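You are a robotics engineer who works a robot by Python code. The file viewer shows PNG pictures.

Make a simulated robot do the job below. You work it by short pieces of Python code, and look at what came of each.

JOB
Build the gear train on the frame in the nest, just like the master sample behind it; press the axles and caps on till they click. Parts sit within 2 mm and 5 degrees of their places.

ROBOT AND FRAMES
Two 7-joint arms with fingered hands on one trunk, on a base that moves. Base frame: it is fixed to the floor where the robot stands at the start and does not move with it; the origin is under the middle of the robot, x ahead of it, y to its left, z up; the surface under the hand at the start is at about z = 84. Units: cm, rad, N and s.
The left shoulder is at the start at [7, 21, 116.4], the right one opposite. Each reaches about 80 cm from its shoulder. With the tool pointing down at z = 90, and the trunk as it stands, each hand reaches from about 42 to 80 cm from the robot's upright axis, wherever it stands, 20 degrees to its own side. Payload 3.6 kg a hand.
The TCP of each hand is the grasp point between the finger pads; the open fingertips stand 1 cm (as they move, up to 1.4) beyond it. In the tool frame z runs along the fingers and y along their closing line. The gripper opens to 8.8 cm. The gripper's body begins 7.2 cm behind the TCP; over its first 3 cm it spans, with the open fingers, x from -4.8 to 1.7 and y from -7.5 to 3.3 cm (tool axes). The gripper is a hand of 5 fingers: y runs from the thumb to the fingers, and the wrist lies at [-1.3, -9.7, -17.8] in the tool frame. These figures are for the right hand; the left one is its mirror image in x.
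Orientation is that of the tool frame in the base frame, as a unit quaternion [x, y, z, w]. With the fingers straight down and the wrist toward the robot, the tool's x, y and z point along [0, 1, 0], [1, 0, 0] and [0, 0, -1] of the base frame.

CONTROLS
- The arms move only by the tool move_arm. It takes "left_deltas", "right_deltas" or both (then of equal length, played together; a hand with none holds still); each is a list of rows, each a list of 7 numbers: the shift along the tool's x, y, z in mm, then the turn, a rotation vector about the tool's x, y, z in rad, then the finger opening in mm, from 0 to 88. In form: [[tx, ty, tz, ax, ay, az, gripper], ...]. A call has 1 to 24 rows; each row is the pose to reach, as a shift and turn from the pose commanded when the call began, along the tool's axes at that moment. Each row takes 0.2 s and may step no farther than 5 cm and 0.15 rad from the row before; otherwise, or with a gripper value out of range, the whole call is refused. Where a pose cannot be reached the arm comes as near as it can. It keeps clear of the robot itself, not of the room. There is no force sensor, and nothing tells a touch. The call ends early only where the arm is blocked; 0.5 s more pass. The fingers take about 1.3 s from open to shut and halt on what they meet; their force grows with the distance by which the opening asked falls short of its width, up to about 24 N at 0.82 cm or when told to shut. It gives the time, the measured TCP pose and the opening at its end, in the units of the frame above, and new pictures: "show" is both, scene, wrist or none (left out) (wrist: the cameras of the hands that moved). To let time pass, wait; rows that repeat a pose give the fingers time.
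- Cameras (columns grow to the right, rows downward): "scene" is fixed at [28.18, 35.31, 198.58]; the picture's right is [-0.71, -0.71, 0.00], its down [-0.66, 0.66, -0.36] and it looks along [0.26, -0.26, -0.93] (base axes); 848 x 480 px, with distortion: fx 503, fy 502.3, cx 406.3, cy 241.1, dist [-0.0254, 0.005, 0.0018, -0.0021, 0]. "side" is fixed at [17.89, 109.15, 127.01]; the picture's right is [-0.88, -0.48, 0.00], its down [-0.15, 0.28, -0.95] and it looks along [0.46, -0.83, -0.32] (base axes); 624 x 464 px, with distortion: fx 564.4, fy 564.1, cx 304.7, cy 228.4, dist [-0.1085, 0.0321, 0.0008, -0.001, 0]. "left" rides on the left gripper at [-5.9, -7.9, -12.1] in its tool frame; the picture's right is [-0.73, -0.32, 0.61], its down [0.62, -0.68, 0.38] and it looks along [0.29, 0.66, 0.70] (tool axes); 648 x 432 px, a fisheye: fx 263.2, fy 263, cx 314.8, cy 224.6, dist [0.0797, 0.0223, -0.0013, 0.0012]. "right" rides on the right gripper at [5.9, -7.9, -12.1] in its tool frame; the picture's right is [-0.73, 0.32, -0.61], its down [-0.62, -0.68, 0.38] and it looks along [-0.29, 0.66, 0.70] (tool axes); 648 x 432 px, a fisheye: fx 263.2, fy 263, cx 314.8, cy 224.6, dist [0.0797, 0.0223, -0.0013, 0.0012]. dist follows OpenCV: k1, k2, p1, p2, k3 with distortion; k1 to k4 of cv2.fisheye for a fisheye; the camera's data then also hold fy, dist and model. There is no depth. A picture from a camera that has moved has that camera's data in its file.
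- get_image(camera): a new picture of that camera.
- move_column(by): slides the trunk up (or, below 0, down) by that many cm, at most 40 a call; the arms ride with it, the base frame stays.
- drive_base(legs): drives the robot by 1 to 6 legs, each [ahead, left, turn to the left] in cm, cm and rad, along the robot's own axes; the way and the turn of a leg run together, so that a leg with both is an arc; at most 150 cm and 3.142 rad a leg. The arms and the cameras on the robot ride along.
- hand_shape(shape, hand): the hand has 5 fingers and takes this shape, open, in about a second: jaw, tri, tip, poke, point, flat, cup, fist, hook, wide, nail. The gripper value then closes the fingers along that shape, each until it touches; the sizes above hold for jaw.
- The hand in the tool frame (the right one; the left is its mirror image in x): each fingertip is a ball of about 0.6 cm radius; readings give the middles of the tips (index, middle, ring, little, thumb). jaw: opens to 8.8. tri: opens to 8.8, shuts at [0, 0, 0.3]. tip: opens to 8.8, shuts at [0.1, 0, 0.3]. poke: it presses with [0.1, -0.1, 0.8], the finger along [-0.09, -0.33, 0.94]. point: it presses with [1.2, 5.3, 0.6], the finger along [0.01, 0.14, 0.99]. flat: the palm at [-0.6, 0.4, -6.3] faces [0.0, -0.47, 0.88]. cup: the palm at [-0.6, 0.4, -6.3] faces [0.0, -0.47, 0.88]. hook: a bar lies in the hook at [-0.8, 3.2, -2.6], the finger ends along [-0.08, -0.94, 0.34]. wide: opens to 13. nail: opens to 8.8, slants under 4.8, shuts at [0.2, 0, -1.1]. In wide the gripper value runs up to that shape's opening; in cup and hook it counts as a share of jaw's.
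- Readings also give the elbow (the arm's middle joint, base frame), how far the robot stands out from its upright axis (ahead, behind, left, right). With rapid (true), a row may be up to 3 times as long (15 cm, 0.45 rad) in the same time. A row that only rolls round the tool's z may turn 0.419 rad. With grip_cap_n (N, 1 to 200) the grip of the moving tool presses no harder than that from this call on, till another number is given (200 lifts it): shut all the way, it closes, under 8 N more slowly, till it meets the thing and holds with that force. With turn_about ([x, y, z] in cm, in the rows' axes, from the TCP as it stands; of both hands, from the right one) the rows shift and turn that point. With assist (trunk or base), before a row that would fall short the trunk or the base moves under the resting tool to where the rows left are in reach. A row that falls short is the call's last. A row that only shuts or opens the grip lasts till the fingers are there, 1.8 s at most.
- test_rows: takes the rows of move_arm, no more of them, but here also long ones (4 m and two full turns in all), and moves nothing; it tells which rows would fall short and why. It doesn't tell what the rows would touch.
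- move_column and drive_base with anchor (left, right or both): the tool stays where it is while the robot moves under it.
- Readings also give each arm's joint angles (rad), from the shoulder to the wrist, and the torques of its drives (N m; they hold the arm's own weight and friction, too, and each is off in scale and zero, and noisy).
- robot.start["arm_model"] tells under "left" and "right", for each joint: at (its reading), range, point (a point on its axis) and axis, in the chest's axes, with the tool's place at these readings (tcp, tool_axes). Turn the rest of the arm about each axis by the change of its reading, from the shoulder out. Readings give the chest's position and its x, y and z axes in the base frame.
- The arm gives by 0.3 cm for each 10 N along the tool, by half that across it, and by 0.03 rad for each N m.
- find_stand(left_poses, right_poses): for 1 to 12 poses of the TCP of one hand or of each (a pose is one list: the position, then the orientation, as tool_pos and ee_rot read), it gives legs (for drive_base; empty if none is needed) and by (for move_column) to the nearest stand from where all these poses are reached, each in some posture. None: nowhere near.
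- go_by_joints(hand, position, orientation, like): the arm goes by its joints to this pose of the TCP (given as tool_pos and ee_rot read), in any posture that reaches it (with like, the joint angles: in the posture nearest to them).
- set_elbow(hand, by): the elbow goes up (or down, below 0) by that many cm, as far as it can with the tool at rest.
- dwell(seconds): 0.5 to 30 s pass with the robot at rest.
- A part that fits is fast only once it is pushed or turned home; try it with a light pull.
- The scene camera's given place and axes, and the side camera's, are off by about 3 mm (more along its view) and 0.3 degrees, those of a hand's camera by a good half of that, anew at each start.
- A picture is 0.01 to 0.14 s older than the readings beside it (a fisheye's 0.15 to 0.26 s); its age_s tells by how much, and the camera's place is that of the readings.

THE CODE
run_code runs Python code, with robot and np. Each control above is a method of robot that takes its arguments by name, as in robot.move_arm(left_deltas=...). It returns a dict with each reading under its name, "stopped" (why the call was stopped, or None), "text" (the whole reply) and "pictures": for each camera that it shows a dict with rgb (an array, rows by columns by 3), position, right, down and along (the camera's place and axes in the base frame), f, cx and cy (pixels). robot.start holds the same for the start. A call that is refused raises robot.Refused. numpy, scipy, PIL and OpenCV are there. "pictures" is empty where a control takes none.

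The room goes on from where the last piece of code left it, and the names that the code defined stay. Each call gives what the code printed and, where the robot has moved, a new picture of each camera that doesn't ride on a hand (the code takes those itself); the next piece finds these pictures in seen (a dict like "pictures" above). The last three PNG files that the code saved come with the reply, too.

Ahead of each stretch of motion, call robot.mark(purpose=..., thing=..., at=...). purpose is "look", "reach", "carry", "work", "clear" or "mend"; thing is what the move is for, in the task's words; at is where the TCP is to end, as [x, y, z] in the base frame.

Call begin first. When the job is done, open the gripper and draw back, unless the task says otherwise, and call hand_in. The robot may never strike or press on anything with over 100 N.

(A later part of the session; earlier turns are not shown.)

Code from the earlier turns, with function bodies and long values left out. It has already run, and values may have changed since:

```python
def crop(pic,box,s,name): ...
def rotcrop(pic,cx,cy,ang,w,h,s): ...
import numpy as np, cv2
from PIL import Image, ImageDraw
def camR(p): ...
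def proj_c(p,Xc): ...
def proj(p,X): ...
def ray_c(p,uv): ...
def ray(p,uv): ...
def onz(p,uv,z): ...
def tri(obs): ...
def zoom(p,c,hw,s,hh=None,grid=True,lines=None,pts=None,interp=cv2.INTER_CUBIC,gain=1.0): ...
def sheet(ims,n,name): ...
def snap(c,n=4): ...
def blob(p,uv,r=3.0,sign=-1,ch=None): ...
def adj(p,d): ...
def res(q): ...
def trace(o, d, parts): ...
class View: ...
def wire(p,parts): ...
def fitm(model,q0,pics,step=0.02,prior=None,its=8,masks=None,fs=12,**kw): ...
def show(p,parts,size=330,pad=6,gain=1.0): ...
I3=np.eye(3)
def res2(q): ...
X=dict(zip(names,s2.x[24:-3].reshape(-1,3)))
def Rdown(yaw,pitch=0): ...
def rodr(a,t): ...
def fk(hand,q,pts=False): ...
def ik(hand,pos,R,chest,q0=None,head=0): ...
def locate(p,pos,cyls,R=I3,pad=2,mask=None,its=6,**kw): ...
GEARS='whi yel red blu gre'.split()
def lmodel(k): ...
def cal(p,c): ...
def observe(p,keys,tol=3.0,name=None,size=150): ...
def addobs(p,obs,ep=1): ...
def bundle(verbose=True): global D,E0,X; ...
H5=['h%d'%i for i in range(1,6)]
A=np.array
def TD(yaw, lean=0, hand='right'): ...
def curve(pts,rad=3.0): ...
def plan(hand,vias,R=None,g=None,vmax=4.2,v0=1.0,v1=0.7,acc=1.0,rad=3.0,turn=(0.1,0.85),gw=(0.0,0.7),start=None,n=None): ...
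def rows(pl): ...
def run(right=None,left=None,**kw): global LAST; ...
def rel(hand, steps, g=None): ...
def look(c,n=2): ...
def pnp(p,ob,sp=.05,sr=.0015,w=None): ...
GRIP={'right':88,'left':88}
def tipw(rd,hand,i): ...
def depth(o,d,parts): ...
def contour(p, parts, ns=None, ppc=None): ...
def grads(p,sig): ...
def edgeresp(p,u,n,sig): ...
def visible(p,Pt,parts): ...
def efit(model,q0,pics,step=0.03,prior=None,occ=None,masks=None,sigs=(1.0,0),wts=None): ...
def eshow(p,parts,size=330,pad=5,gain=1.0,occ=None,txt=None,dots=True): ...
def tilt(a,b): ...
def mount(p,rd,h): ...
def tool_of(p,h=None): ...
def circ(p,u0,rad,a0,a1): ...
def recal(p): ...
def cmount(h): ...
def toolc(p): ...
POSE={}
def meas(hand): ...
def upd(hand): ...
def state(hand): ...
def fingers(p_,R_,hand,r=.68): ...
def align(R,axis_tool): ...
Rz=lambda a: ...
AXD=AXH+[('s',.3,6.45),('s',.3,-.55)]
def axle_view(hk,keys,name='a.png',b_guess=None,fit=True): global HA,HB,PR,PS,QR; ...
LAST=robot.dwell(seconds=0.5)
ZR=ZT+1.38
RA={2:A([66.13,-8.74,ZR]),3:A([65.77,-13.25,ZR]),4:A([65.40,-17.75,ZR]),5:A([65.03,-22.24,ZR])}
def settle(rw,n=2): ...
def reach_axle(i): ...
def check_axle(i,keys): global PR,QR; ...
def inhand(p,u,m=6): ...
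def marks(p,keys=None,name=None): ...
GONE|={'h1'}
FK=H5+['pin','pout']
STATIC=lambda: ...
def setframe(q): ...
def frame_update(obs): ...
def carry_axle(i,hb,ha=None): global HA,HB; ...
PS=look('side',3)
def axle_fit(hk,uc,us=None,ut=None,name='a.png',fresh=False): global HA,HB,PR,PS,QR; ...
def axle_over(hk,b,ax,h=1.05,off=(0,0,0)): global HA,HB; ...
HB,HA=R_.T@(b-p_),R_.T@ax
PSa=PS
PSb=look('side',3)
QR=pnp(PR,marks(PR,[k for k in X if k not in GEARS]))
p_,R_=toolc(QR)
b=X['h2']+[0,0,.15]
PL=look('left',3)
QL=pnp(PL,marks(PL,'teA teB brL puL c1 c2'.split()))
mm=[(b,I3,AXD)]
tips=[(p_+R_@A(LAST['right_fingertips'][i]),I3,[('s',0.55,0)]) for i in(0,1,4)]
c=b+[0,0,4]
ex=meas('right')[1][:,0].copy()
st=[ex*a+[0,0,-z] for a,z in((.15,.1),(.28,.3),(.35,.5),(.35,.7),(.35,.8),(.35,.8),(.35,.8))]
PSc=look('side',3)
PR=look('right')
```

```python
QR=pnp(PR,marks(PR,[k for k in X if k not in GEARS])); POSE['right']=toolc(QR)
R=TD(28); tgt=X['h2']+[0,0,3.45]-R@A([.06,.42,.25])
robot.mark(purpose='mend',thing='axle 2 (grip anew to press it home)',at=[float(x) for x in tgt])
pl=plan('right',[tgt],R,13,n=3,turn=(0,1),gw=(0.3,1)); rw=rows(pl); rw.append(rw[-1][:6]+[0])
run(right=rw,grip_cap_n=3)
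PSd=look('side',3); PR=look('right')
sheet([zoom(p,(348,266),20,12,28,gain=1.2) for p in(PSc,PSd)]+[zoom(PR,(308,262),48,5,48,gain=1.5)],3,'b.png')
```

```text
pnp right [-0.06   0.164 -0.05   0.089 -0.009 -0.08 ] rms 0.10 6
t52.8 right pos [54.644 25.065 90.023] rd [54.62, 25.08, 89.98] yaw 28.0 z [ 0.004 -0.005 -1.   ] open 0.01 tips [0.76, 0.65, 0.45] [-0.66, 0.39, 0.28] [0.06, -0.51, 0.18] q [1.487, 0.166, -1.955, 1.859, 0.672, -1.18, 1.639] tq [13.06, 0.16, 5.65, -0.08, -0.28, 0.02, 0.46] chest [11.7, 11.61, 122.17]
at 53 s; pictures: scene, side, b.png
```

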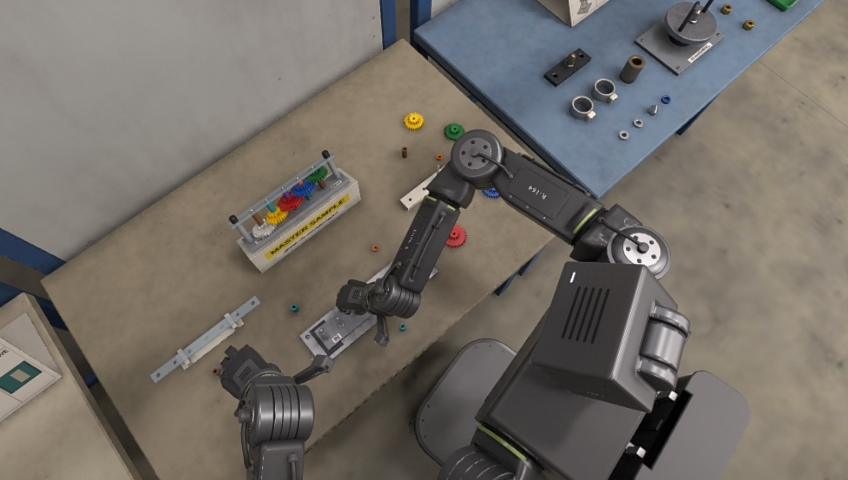

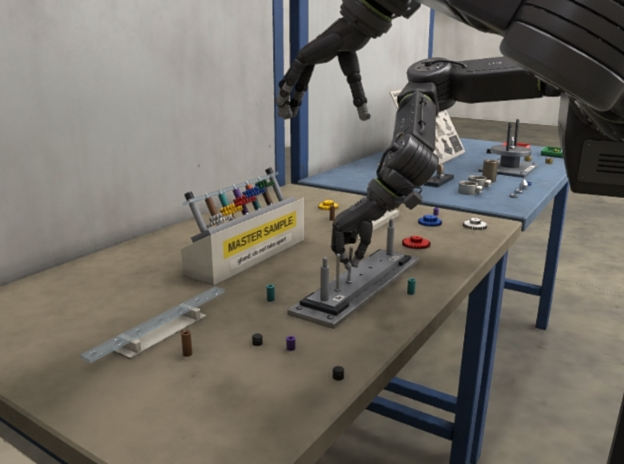

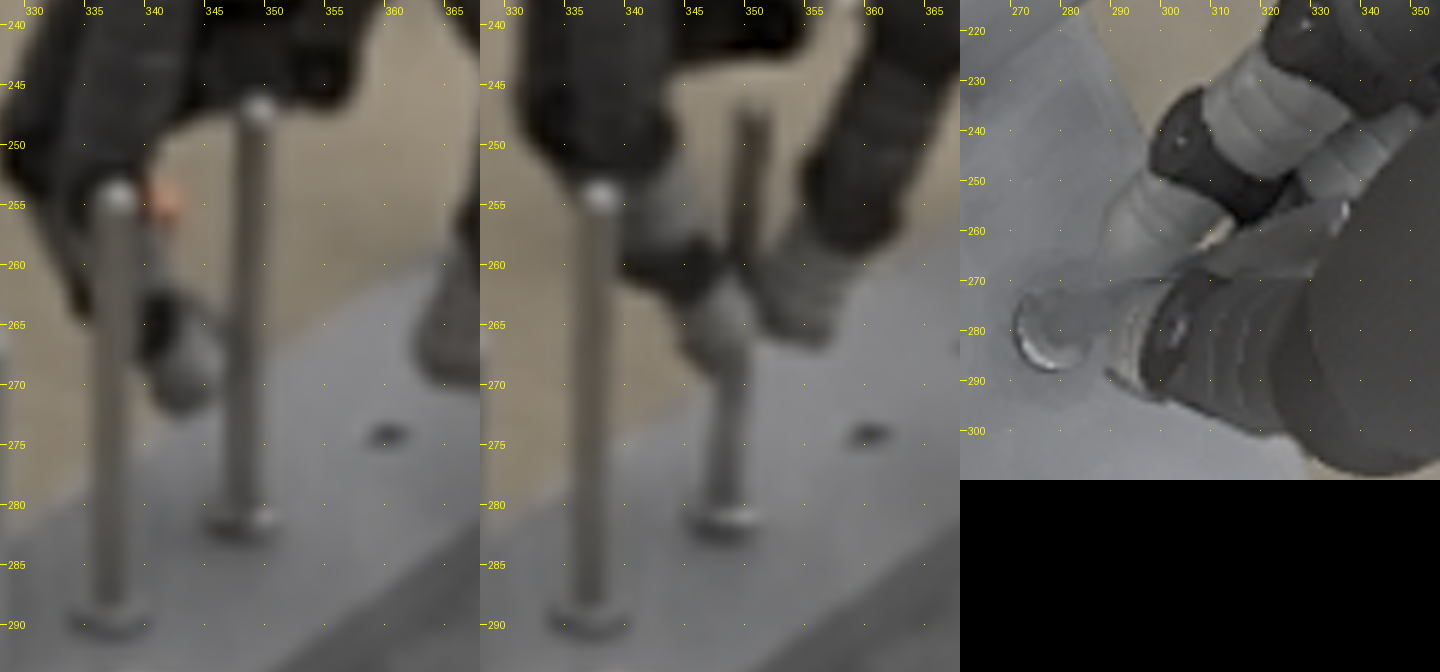

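```python
robot.mark(purpose='work',thing='axle 2 (press till it clicks)',at=[54.7,25.1,89.4])
run(right=rel('right',[[.08,.04,-.2],[.1,.05,-.45],[.1,.05,-.65],[.1,.05,-.65],[.1,.05,-.65]],0))
PSe=look('side',3); PR=look('right')
sheet([zoom(p,(345,266),20,12,28,gain=1.2) for p in(PSd,PSe)]+[zoom(PR,(308,262),48,5,48,gain=1.5)],3,'b.png')
```

```text
t54.0 right pos [54.683 25.214 89.56 ] rd [54.65, 25.15, 89.54] yaw 28.0 z [ 0.004 -0.003 -1.   ] open 0.01 tips [0.73, 0.37, 0.4] [-0.72, 0.2, 0.22] [-0.09, -0.37, 0.25] q [1.477, 0.164, -1.958, 1.845, 0.66, -1.171, 1.637] tq [11.61, 0.08, 4.19, -0.56, -0.04, 0.05, 0.41] chest [11.6, 11.51, 122.17]
at 54 s; pictures: scene, side, b.png
```

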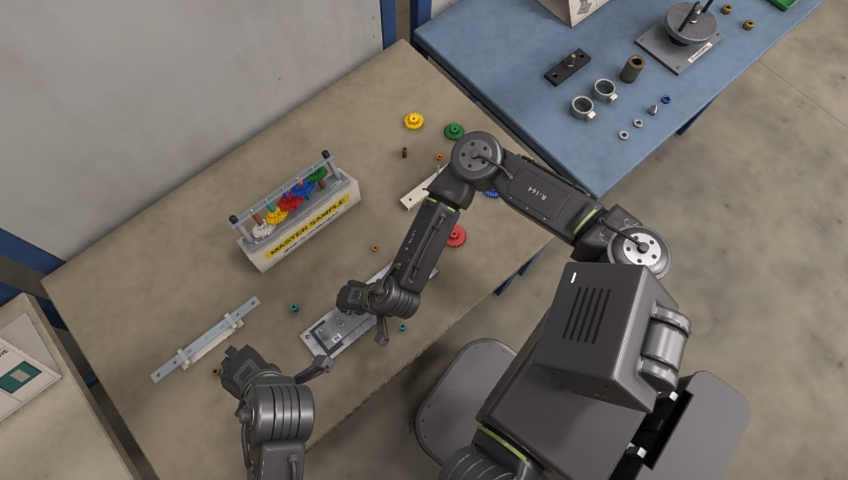

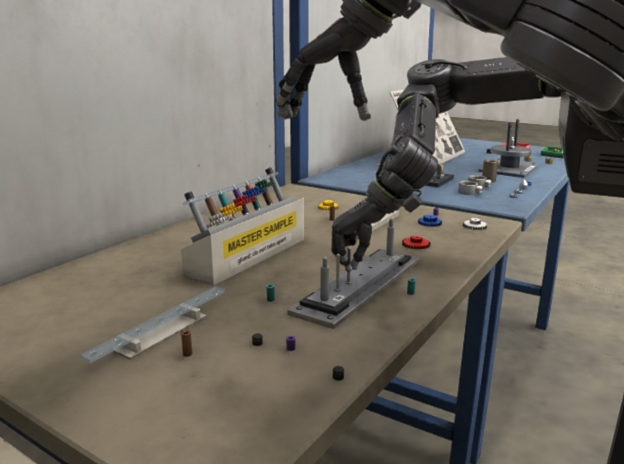

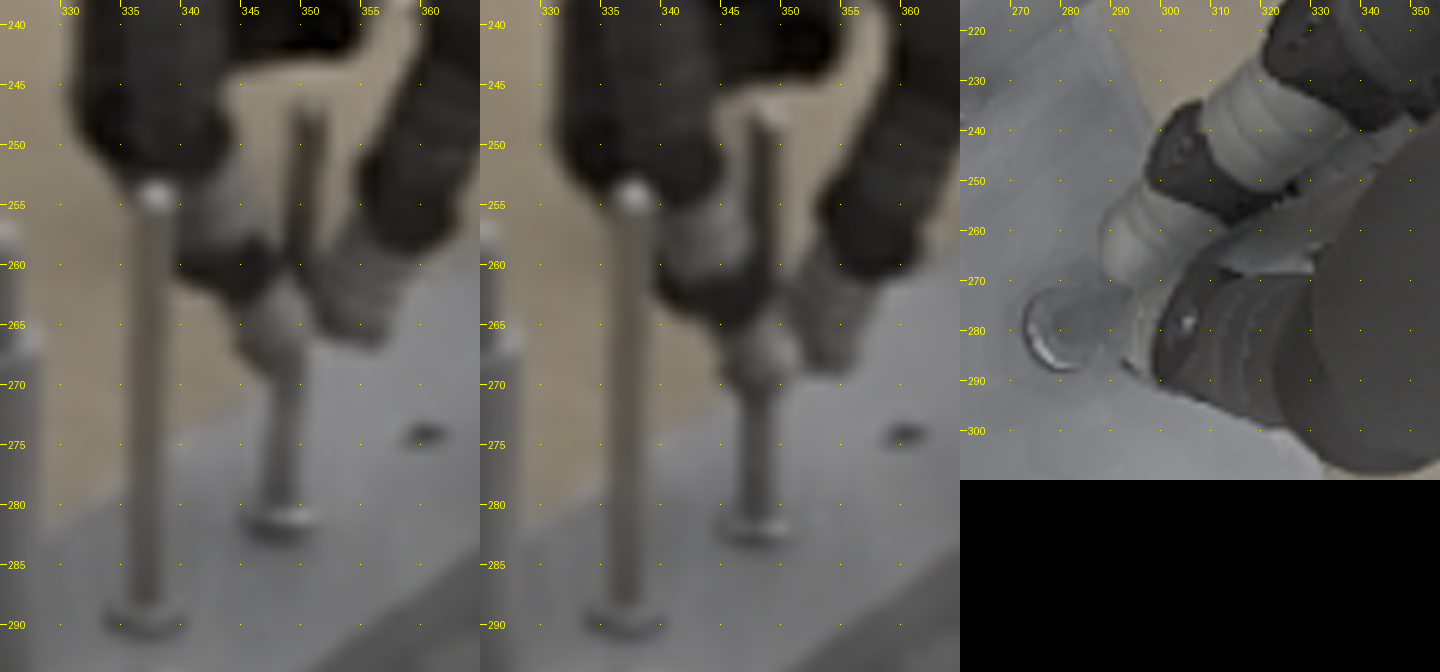

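```python
robot.mark(purpose='work',thing='axle 2 (light pull to check it)',at=[54.7,25.2,89.9])
run(right=rel('right',[[0,0,.25],[0,0,.45],[0,0,.45],[0,0,.45]],0))
PSf=look('side',3)
sheet([zoom(p,(345,276),18,16,18,gain=1.2) for p in(PSe,PSf)],2,'b.png')
```

```text
t55.0 right pos [54.645 25.063 89.745] rd [54.62, 25.16, 89.71] yaw 28.0 z [ 0.002 -0.004 -1.   ] open 0.01 tips [0.68, 0.25, 0.35] [-0.78, 0.23, 0.31] [-0.09, -0.37, 0.25] q [1.478, 0.164, -1.955, 1.85, 0.667, -1.176, 1.635] tq [15.35, 0.07, 7.46, -0.41, -0.76, 0.12, 0.47] chest [11.65, 11.49, 122.24]
at 55 s; pictures: scene, side, b.png
```

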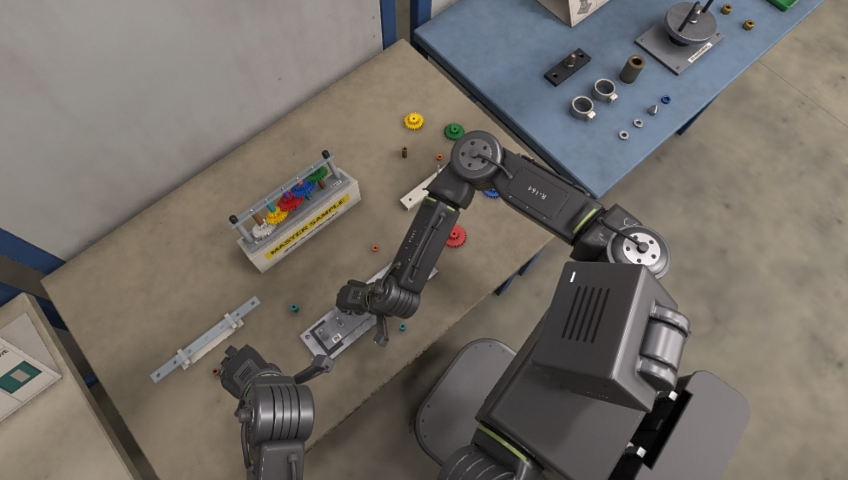

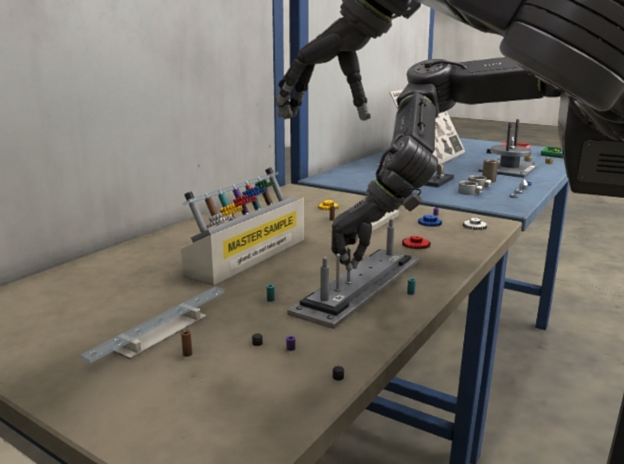

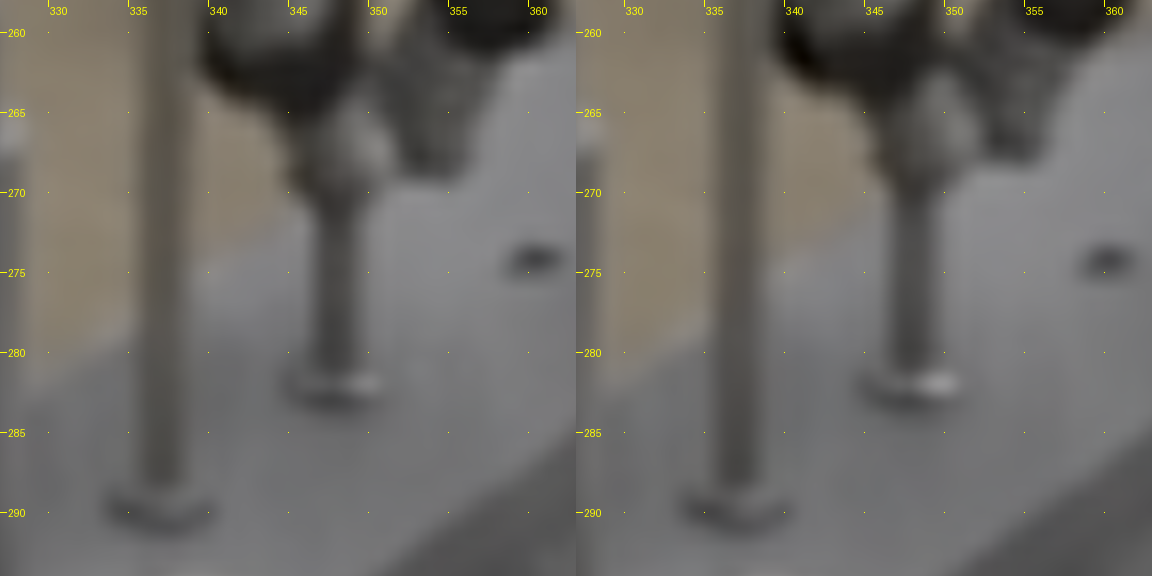

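```python
def chain(hand,segs):
    # segs: ('rel',steps,grips) or ('plan',vias,R,g,kw); all expressed from the pose at the start
    st=meas(hand); cur=st; out=[]; g0=GRIP[hand]
    for s in segs:
        if s[0]=='rel':
            base=cur; gs=s[2] if np.ndim(s[2]) else [s[2]]*len(s[1])
            out+=[(base[0]+A(d,float),base[1],g) for d,g in zip(s[1],gs)]
        else: out+=plan(hand,s[1],s[2],s[3],start=cur,**s[4])[1]
        cur=out[-1][:2]; GRIP[hand]=out[-1][2]
    GRIP[hand]=g0
    return rows((st,out))
GB=A([0.02,0.48,4.4])
def reach_axle(i,prev):
    R=TD(20); tgt=RA[i]-R@GB; p0,R0=meas('right')
    robot.mark(purpose='clear',thing=f'axle {prev}',at=[float(p0[0]),float(p0[1]),95.0])
    run(right=rel('right',[[0,0,-.25],[0,0,-.35],[0,0,-.3]],[5,14,24]))
    p0,R0=meas('right')
    robot.mark(purpose='reach',thing=f'axle {i}',at=[float(x) for x in tgt])
    pl=plan('right',[A([p0[0],p0[1],98.0]),A([p0[0]+6,p0[1]-6,98.5]),A([tgt[0],tgt[1],98.0]),tgt],R,20,vmax=4.4,v0=1.0,v1=.5,acc=.8,rad=[2.6,5,3.0],turn=(.15,.8),gw=(.5,.9))
    rw=settle(rows(pl),2); run(right=rw)
def check_axle(i):
    global PR,QR
    PR=look('right'); ob=marks(PR,[k for k in X if k not in FK]); QR=pnp(PR,ob) if len(ob)>1 else PR; p_,R_=toolc(QR)
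    m=lambda q:[(A([q[0],q[1],ZR]),I3,[(.58,0,.2,0,'tb'),(.3,.2,5.0,0,'s')])]
    q=efit(m,RA[i][:2],[QR],step=.04,sigs=(.8,0),occ=fingers(p_,R_,'right'),prior=[.15,.15]); b=np.r_[q,ZR]
    print('axle',b,'in tool',R_.T@(b-p_),'map',R_.T@(RA[i]-p_),list(ob)); POSE['right']=(p_,R_)
    sheet([eshow(QR,[(b,I3,AXD[:2]+[('s',.3,6.45)])],560,pad=12,gain=1.3),zoom(QR,(324,216),324,1.3,216,grid=False)],2,'a.png')
    return b
reach_axle(3,2); b=check_axle(3)
```

```text
t56.3 right pos [54.711 25.167 89.547] rd [54.56, 25.21, 89.52] yaw 28.1 z [ 0.003 -0.005 -1.   ] open 2.55 tips [0.81, 1.81, 0.37] [-0.68, 1.76, 0.26] [0.02, -1.81, 0.18] q [1.473, 0.162, -1.957, 1.847, 0.66, -1.176, 1.637] tq [13.38, -0.18, 5.7, -0.37, -0.27, 0.04, 0.45] chest [11.63, 11.5, 122.24] 
t60.7 right pos [ 65.219 -13.569  89.684] rd [65.14, -13.55, 89.67] yaw 20.3 z [-0.001  0.002 -1.   ] open 2.05 tips [0.68, 1.57, 0.29] [-0.64, 1.59, 0.26] [0.01, -1.76, 0.29] q [1.593, 1.229, -2.098, 1.895, 0.867, -0.564, 0.853] tq [10.06, -0.05, 5.82, -0.05, -0.07, 0.32, 0.5] chest [11.67, 11.32, 122.56] 
 pnp right [-0.023  0.115 -0.056  0.172  0.049 -0.086] rms 0.05 2
axle [ 65.791 -13.205  85.5  ] in tool [0.209 0.77  4.161] map [0.173 0.735 4.161] ['gre', 'orA']
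at 61 s; pictures: scene, side, a.png
```

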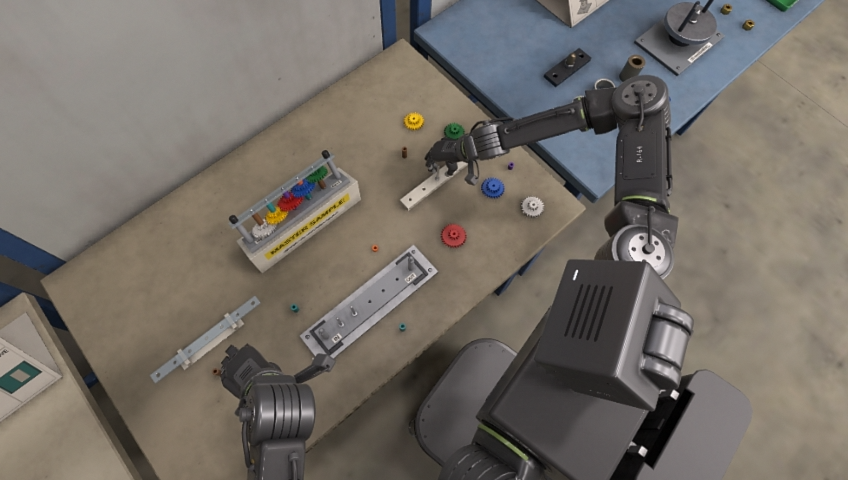

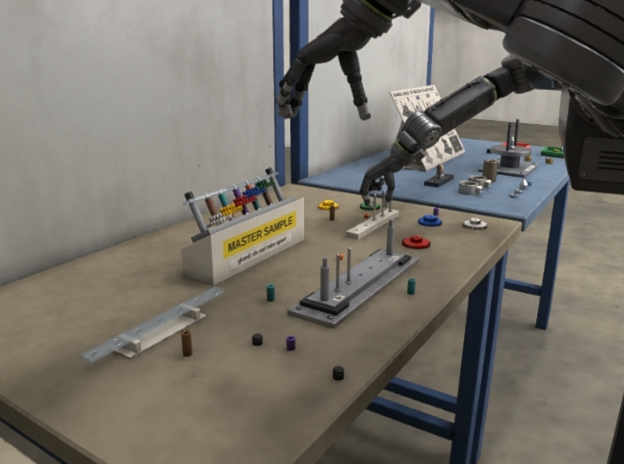

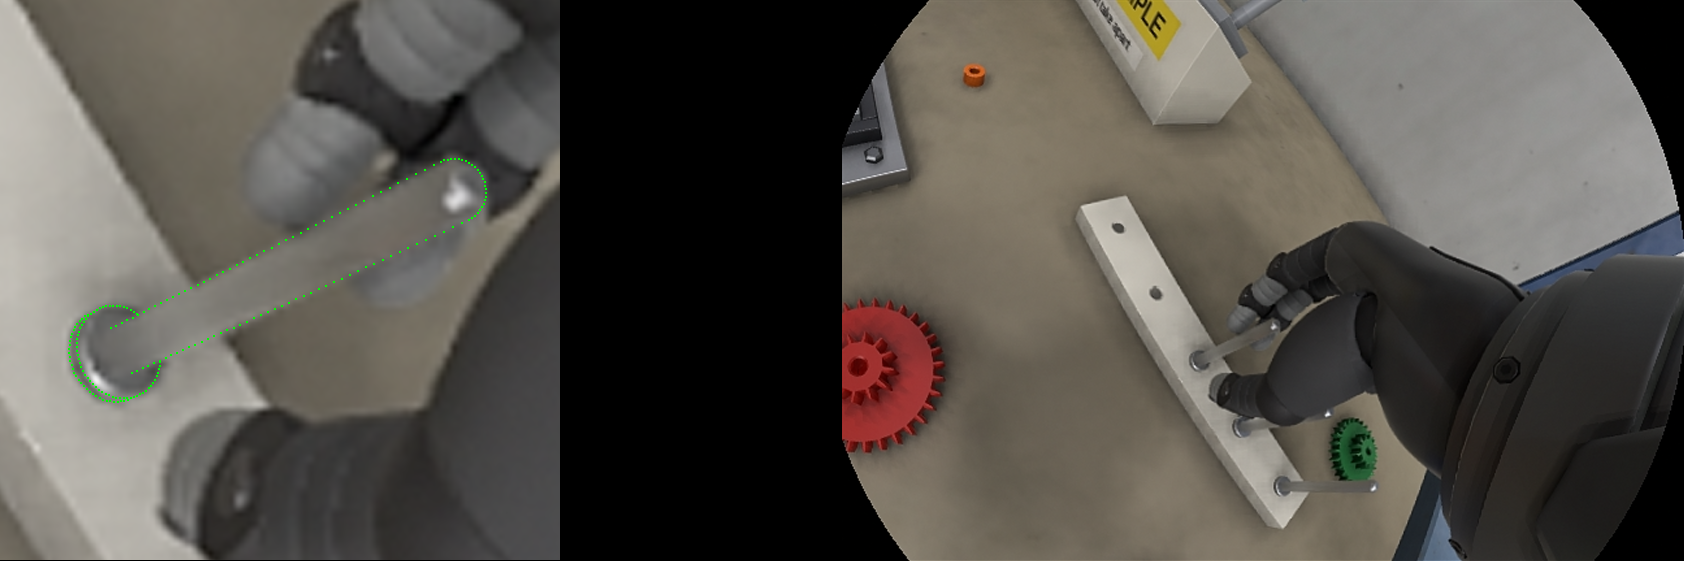

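```python
def grip_axle(i,b):
    p_,R_=meas('right'); e=(R_.T@(b-p_)-GB)*10
    rw=[[e[0],e[1],0,0,0,0,12],[e[0],e[1],0,0,0,0,0]]; rw=settle(rw,3)
    run(right=rw,grip_cap_n=3)
    robot.mark(purpose='carry',thing=f'axle {i}',at=[float(x) for x in X[f'h{i}']+[-.4,-.2,4.3]])
    run(right=rel('right',[[0,0,.15],[0,0,.35],[0,0,.55],[0,0,.6],[0,0,.6]],0))
    global PR,PS
    PR=look('right'); PS=look('side',3)
    mm=[(b+[0,0,.55],I3,AXD[:2]+[('s',.3,6.45)])]
    sheet([eshow(PR,mm,600,pad=12,gain=1.4),eshow(PS,mm,600,pad=10,gain=1.5)],2,'a.png')
grip_axle(3,b)
```

```text
t62.6 right pos [ 65.295 -13.232  89.739] rd [65.35, -13.24, 89.72] yaw 20.2 z [-0.002  0.003 -1.   ] open 0.0 tips [0.79, 0.57, 0.45] [-0.68, 0.23, 0.31] [0.01, -0.37, 0.22] q [1.59, 1.218, -2.093, 1.894, 0.864, -0.569, 0.864] tq [9.88, 0.33, 5.64, -0.34, -0.04, 0.36, 0.44] chest [11.67, 11.32, 122.56] 
t63.7 right pos [ 65.413 -13.282  90.328] rd [65.4, -13.19, 90.3] yaw 20.2 z [-0.     0.004 -1.   ] open 0.0 tips [0.79, 0.57, 0.45] [-0.68, 0.23, 0.31] [0.01, -0.37, 0.22] q [1.606, 1.223, -2.087, 1.901, 0.887, -0.581, 0.846] tq [10.38, -0.26, 5.89, -0.12, 0.02, 0.35, 0.45] chest [11.67, 11.32, 122.56]
at 64 s; pictures: scene, side, a.png
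```

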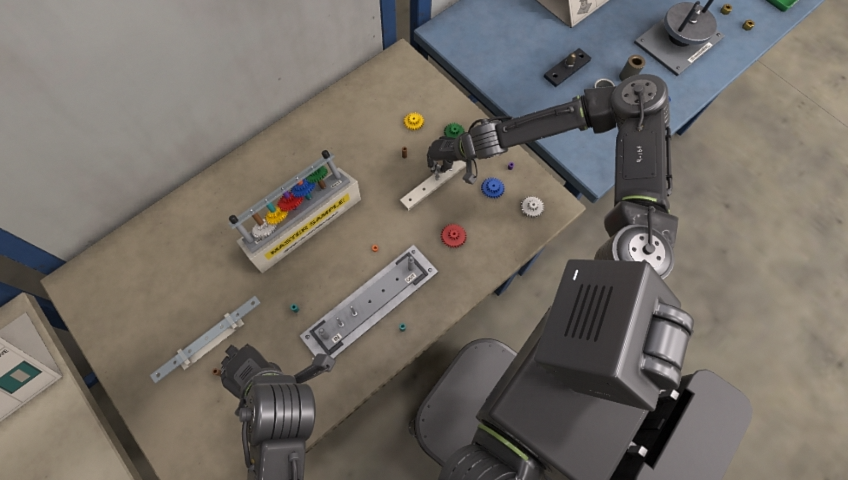

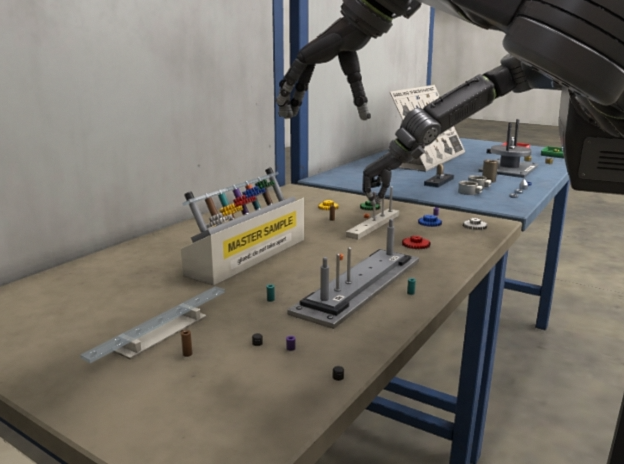

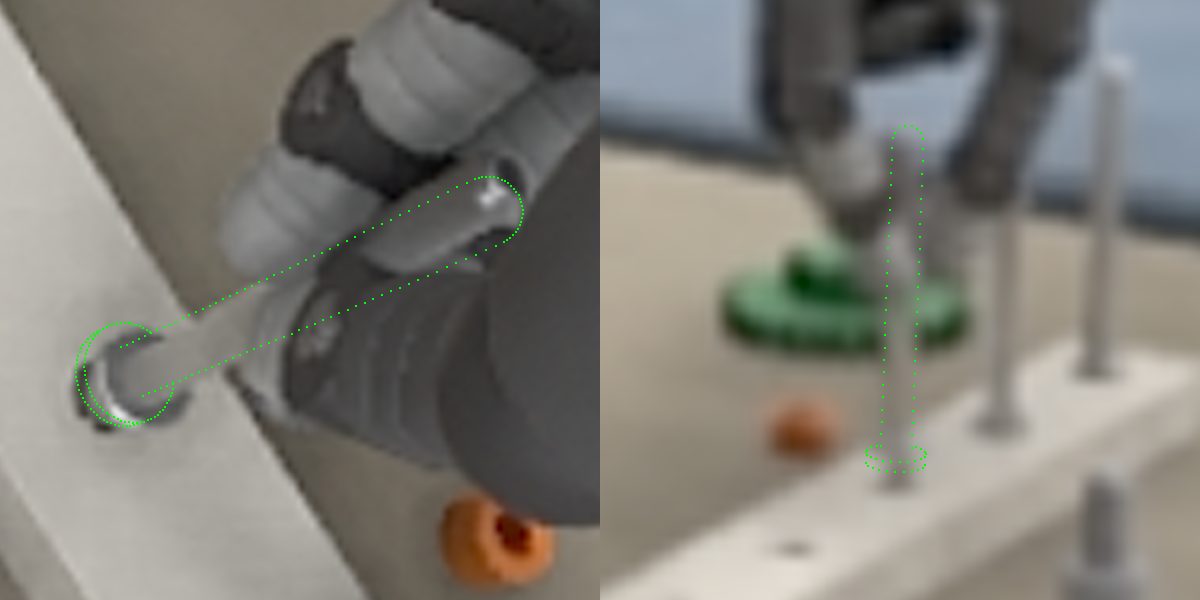

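```python
PL=look('left',3); QL=pnp(PL,marks(PL,'orA teA teB brL puL c1 c2'.split())); PC=look('scene',3)
FQ=frame_update([(p,marks(p,H5)) for p in(QL,PC,PS)])
carry_axle(3,[-.03,.42,4.12],[0.01,0.01,-1])
def hover_view(hk):
    global PR,PS
    PR=look('right'); PS=look('side',3); p_,R_=toolc(PR); occ=fingers(p_,R_,'right')
    mm=[(p_+R_@HB,Rz(R_@HA),AXD),(X[hk],I3,[(.35,-.01,0,0,'t')])]
    sheet([eshow(p,mm,500,pad=10,gain=1.4,occ=occ) for p in(PR,PS)]+[zoom(PR,(298,272),42,6,gain=1.5),zoom(PS,proj(PS,mm[0][0]),14,18,gain=1.2)],2,'b.png')
hover_view('h3')
b,ax=axle_fit('h3',None)
```

```text
pnp left [ 0.012 -0.001 -0.027 -0.032 -0.211 -0.048] rms 0.06 6
frame [0.059 0.07  0.   ] rms 0.52
18
t68.3 right pos [54.384 20.822 91.953] rd [54.4, 20.88, 91.92] yaw 27.7 z [-0.     0.014 -1.   ] open 0.0 tips [0.71, 0.49, 0.29] [-0.68, 0.23, 0.31] [-0.03, -0.32, 0.19] q [1.478, 0.332, -1.911, 2.016, 0.634, -1.211, 1.606] tq [12.67, 0.93, 5.53, 0.32, -0.41, 0.13, 0.51] chest [11.6, 11.61, 122.64] 
 pnp right [-0.073 -0.082 -0.047 -0.028  0.021 -0.048] rms 0.12 9
tool [54.318 20.894 91.995] base-hole [0.402 0.11  1.707] peg-hole [0.432 0.078 1.008] axis [-0.042  0.046  0.998] in tool [-0.249  0.58   3.976] [ 0.074 -0.009 -0.997] was [-0.03  0.42  4.12] [ 0.01  0.01 -1.  ] hole res [-0.061  0.173]
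at 68 s; pictures: scene, side, b.png, a.png
```

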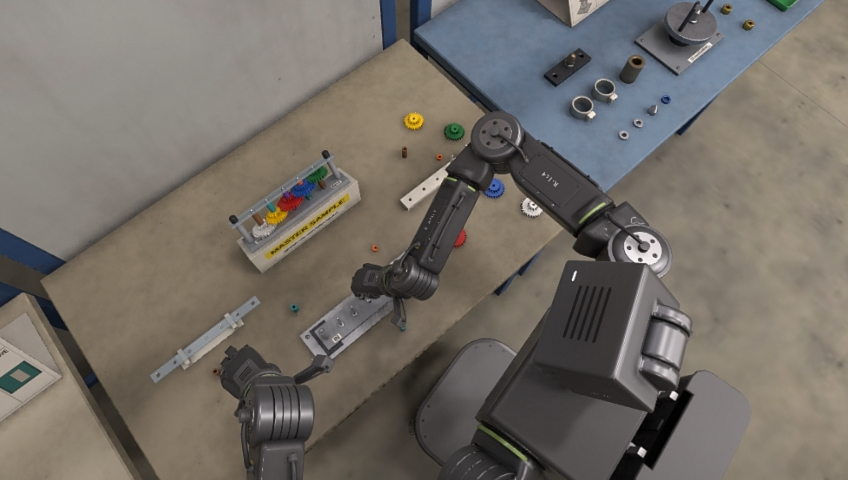

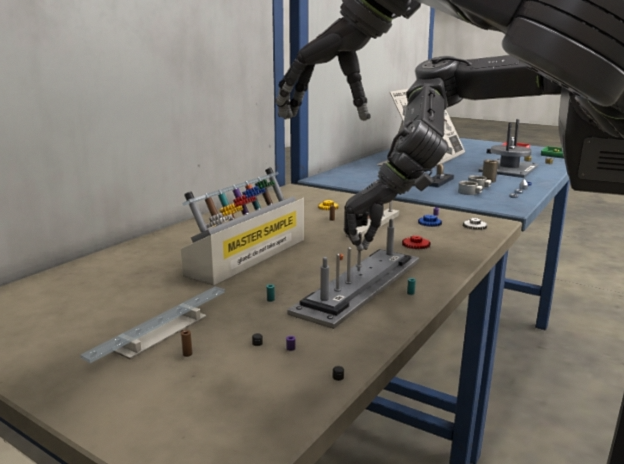

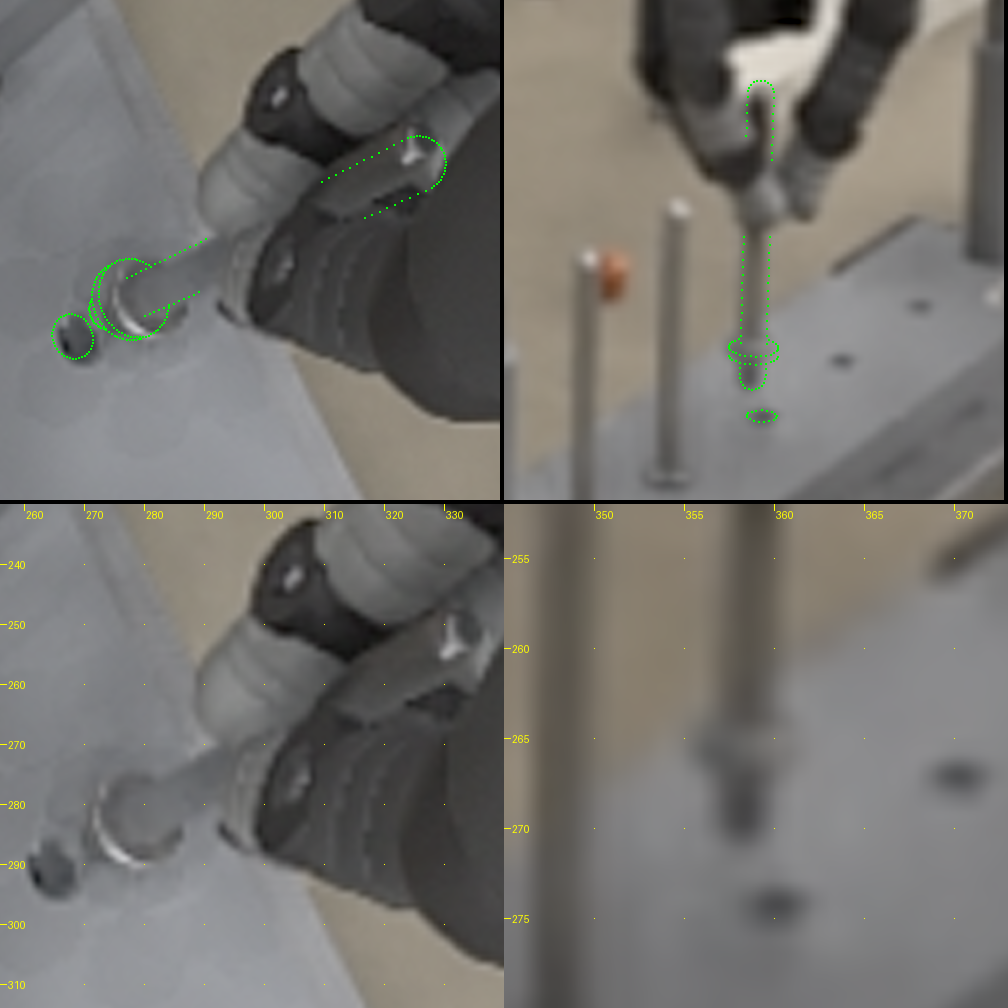

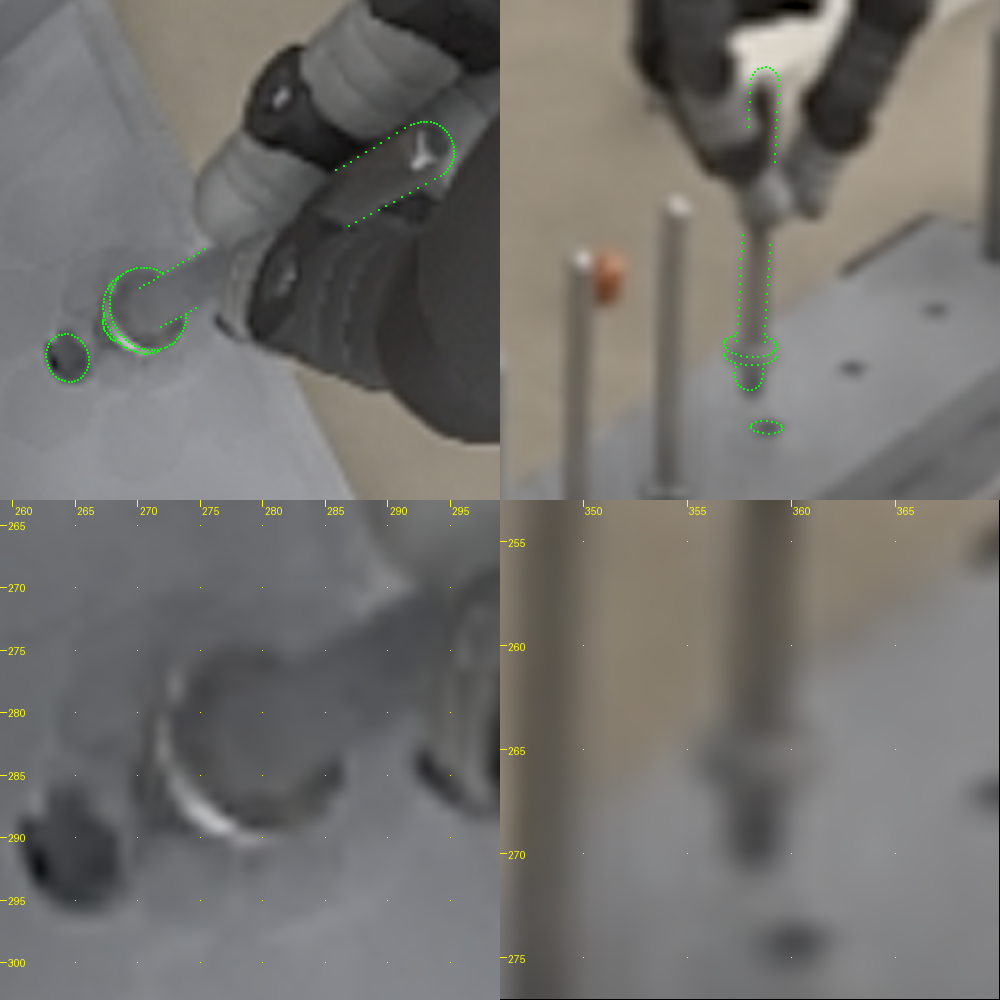

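```python
GONE.add('h3')
axle_over('h3',b,ax*[.8,.8,1],h=1.1)
b,ax=axle_fit('h3',None,fresh=True)
```

```text
t69.5 right pos [54.165 20.547 91.394] rd [54.21, 20.51, 91.39] yaw 27.7 z [-0.033  0.048 -0.998] open 0.0 tips [0.71, 0.49, 0.29] [-0.68, 0.23, 0.31] [-0.03, -0.32, 0.19] q [1.456, 0.365, -1.908, 2.025, 0.623, -1.168, 1.611] tq [12.61, 0.88, 5.49, 0.54, -0.37, 0.1, 0.47] chest [11.6, 11.6, 122.64] 
 pnp right [-0.007  0.014 -0.078  0.034 -0.082 -0.102] rms 0.11 8
tool [54.076 20.547 91.446] base-hole [ 0.026 -0.073  1.19 ] peg-hole [ 0.038 -0.079  0.491] axis [-0.017  0.008  1.   ] in tool [-0.217  0.587  3.933] [ 0.073 -0.018 -0.997] was [-0.249  0.58   3.976] [ 0.062 -0.006 -0.997] hole res None
at 70 s; pictures: scene, side, a.png
```

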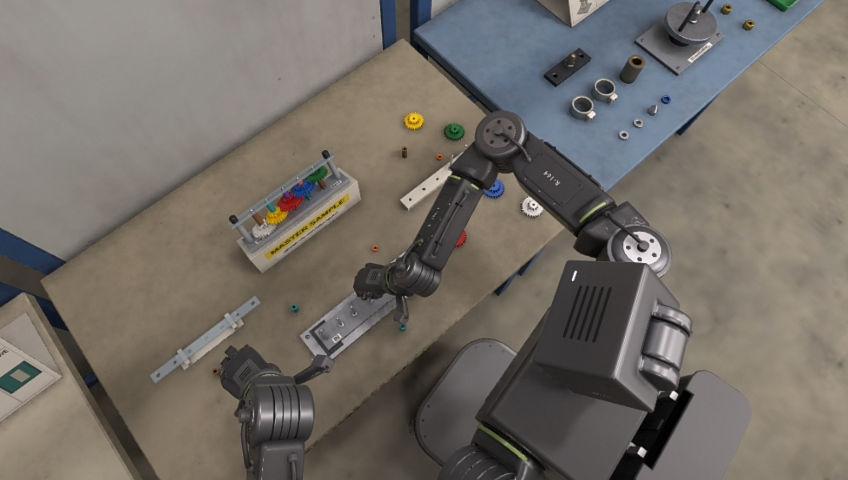

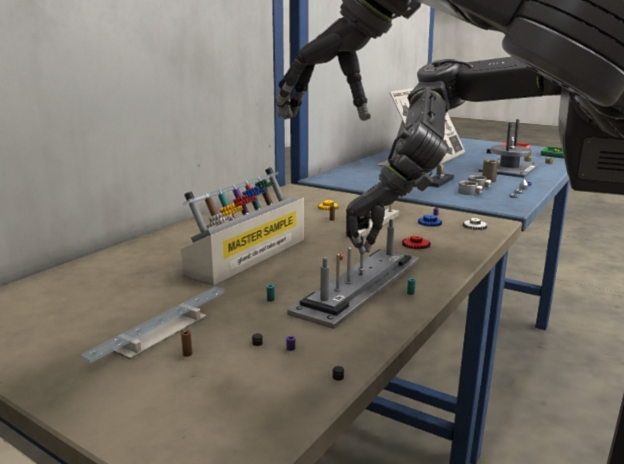

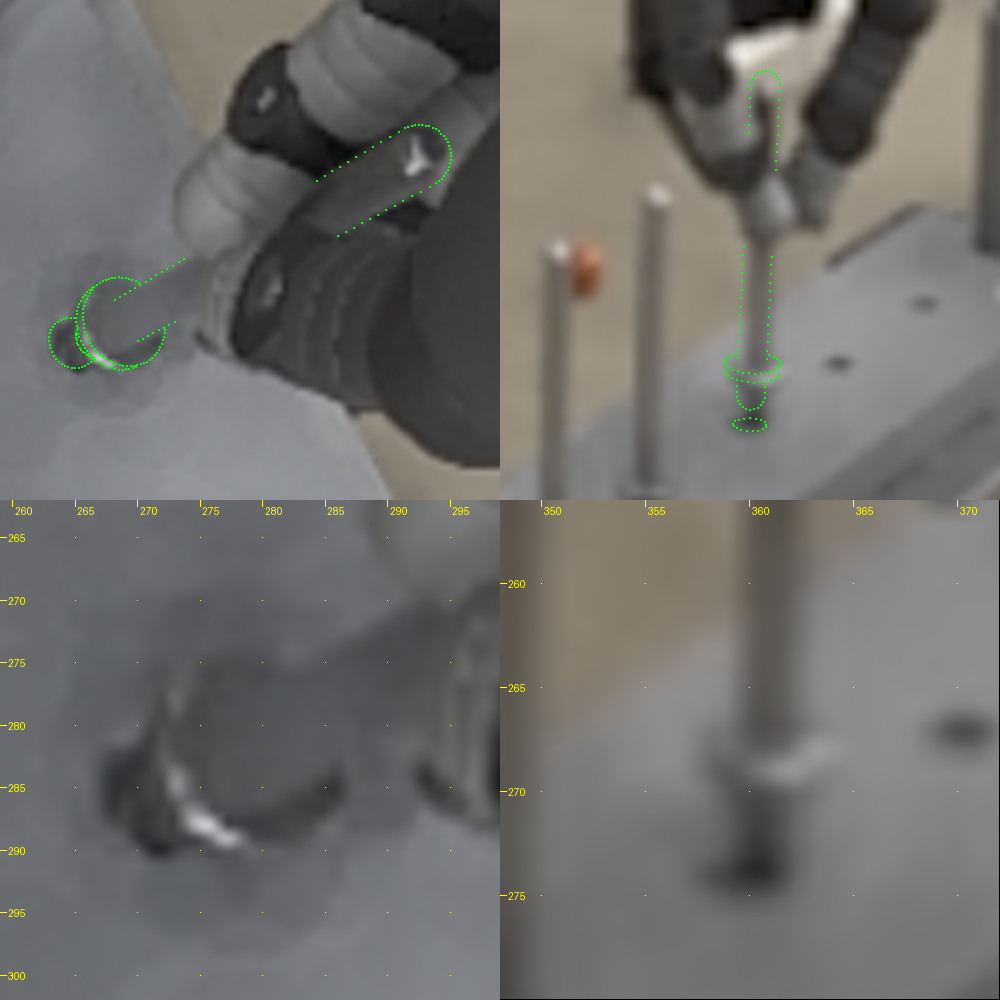

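```python
def insert_axle(i,b,ax,dx,dy,dz):
    global HB,HA,PS
    hk=f'h{i}'; p_,R_=meas('right'); HB,HA=R_.T@(b-p_),R_.T@ax; hb=HB.copy()
    run(right=rel('right',[[dx,dy,-.1*dz],[dx,dy,-.3*dz],[dx,dy,-.6*dz],[dx,dy,-.88*dz],[dx,dy,-dz],[dx,dy,-dz],[dx,dy,-dz]],0))
    b,ax=axle_fit(hk,None,fresh=True); p_,R_=meas('right'); e=b-X[hk]
    if e[2]>.4 or np.hypot(e[0],e[1])>.2 or np.linalg.norm(R_.T@(b-p_)-hb)>.25: print('NOT IN'); return
    robot.mark(purpose='work',thing=f'axle {i} (press till it clicks)',at=[float(x) for x in p_-[0,0,.5]])
    a=PS; z=max(e[2],.15)+.5
    run(right=rel('right',[[0,0,-.3*z],[0,0,-.7*z],[0,0,-z],[0,0,-z],[0,0,-z]],0))
    c=look('side',3)
    sheet([zoom(p,proj(p,X[hk])+[-4,-2],16,16,14,gain=1.2) for p in(a,c)],2,'b.png'); PS=c
def pull_axle(i):
    robot.mark(purpose='work',thing=f'axle {i} (light pull to check it)',at=[float(x) for x in meas('right')[0]+[0,0,.3]])
    a=PS; run(right=rel('right',[[0,0,.22],[0,0,.4],[0,0,.4],[0,0,.4]],0)); c=look('side',3)
    sheet([zoom(p,proj(p,X[f'h{i}'])+[-4,-2],16,16,14,gain=1.2) for p in(a,c)],2,'c.png')
insert_axle(3,b,ax,.04,.07,.9)
```

```text
t71.0 right pos [54.197 20.701 90.578] rd [54.15, 20.74, 90.58] yaw 27.7 z [-0.032  0.048 -0.998] open 0.0 tips [0.71, 0.49, 0.29] [-0.68, 0.23, 0.31] [-0.03, -0.32, 0.19] q [1.454, 0.354, -1.93, 2.009, 0.609, -1.152, 1.627] tq [12.55, -0.01, 5.49, 0.44, -0.36, 0.03, 0.48] chest [11.65, 11.54, 122.47] 
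 pnp right [-0.057  0.099 -0.074  0.039  0.083 -0.079] rms 0.14 7
tool [54.095 20.617 90.546] base-hole [0.037 0.023 0.377] peg-hole [ 0.045  0.02  -0.323] axis [-0.011  0.003  1.   ] in tool [-0.186  0.592  3.848] [ 0.066 -0.015 -0.998] was [-0.217  0.587  3.933] [ 0.073 -0.018 -0.997] hole res None
t72.1 right pos [54.124 20.609 89.962] rd [54.09, 20.65, 89.88] yaw 27.7 z [-0.03   0.049 -0.998] open 0.0 tips [0.71, 0.32, 0.28] [-0.74, 0.1, 0.29] [-0.02, -0.14, 0.27] q [1.436, 0.353, -1.936, 1.998, 0.59, -1.147, 1.63] tq [10.61, -0.14, 3.68, 0.01, 0.1, 0.25, 0.4] chest [11.67, 11.53, 122.49]
at 72 s; pictures: scene, side, a.png, b.png
```

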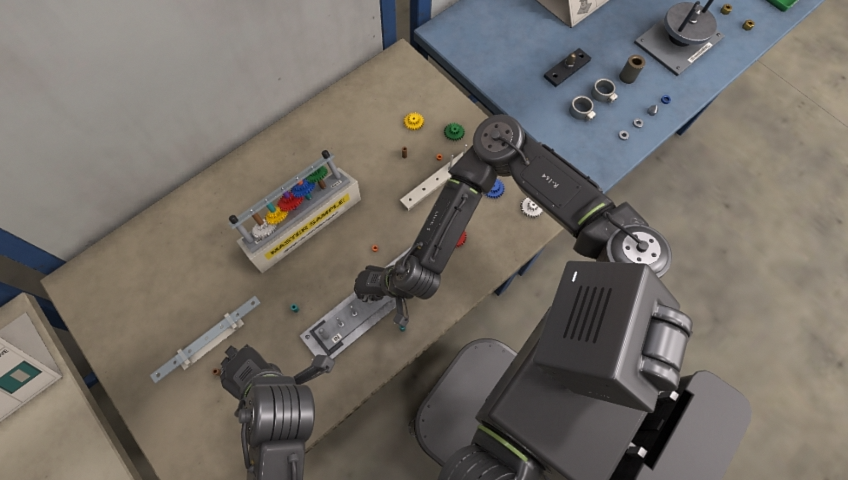

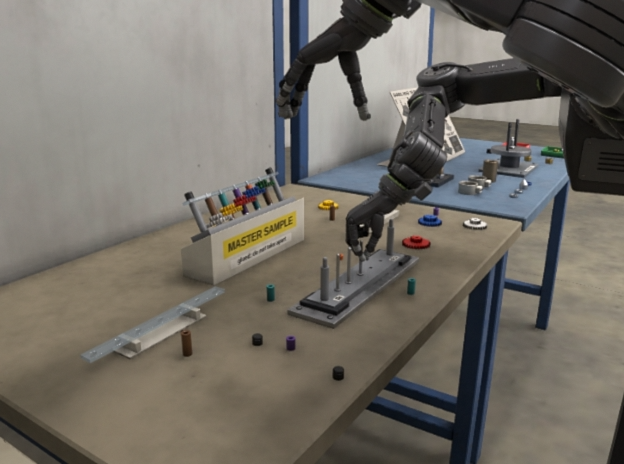

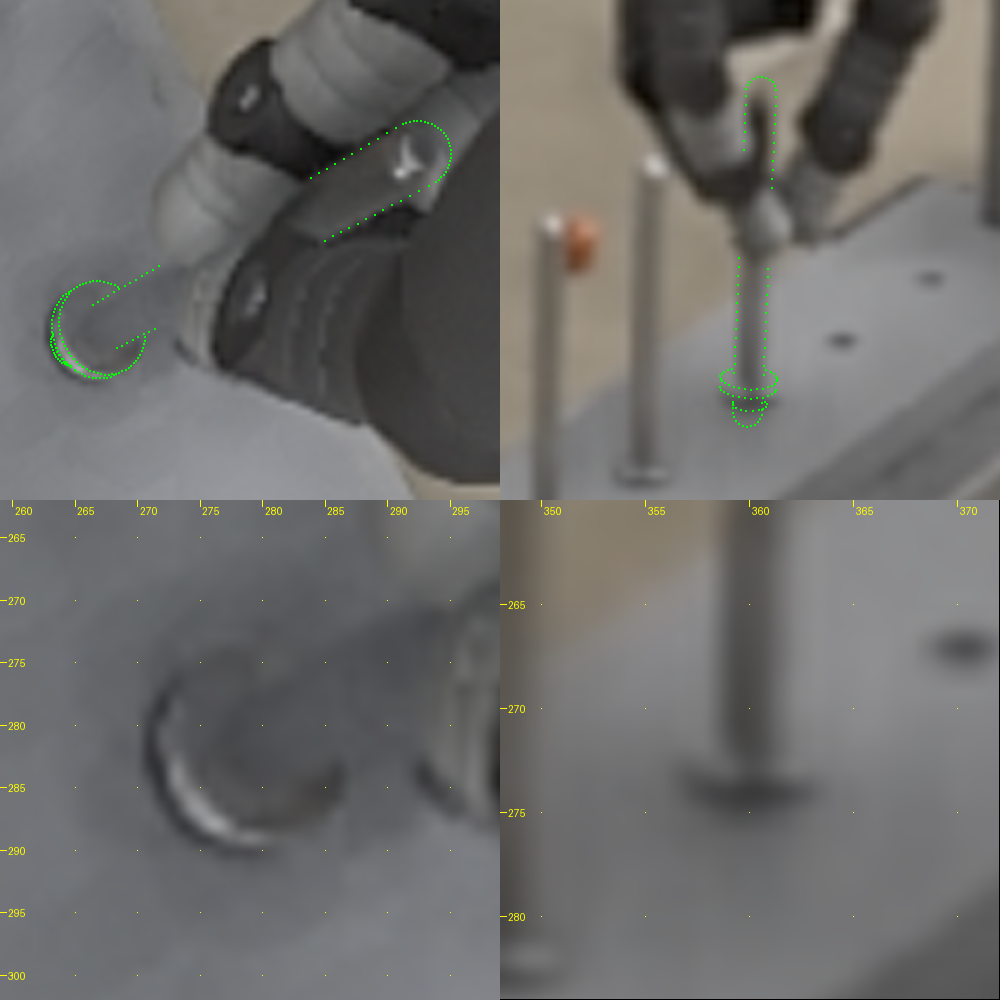

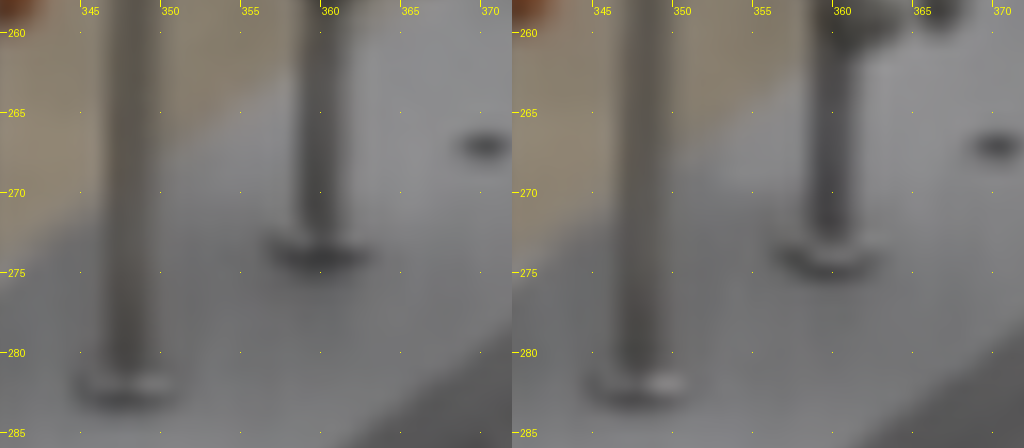

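```python
pull_axle(3)
```

```text
t73.0 right pos [54.091 20.601 90.053] rd [54.01, 20.51, 90.07] yaw 27.8 z [-0.031  0.049 -0.998] open 0.0 tips [0.71, 0.32, 0.28] [-0.74, 0.1, 0.29] [-0.02, -0.14, 0.27] q [1.44, 0.354, -1.932, 2.002, 0.595, -1.147, 1.625] tq [13.32, 0.18, 6.32, -0.17, -0.69, -0.04, 0.53] chest [11.7, 11.56, 122.48]
at 73 s; pictures: scene, side, c.png
```

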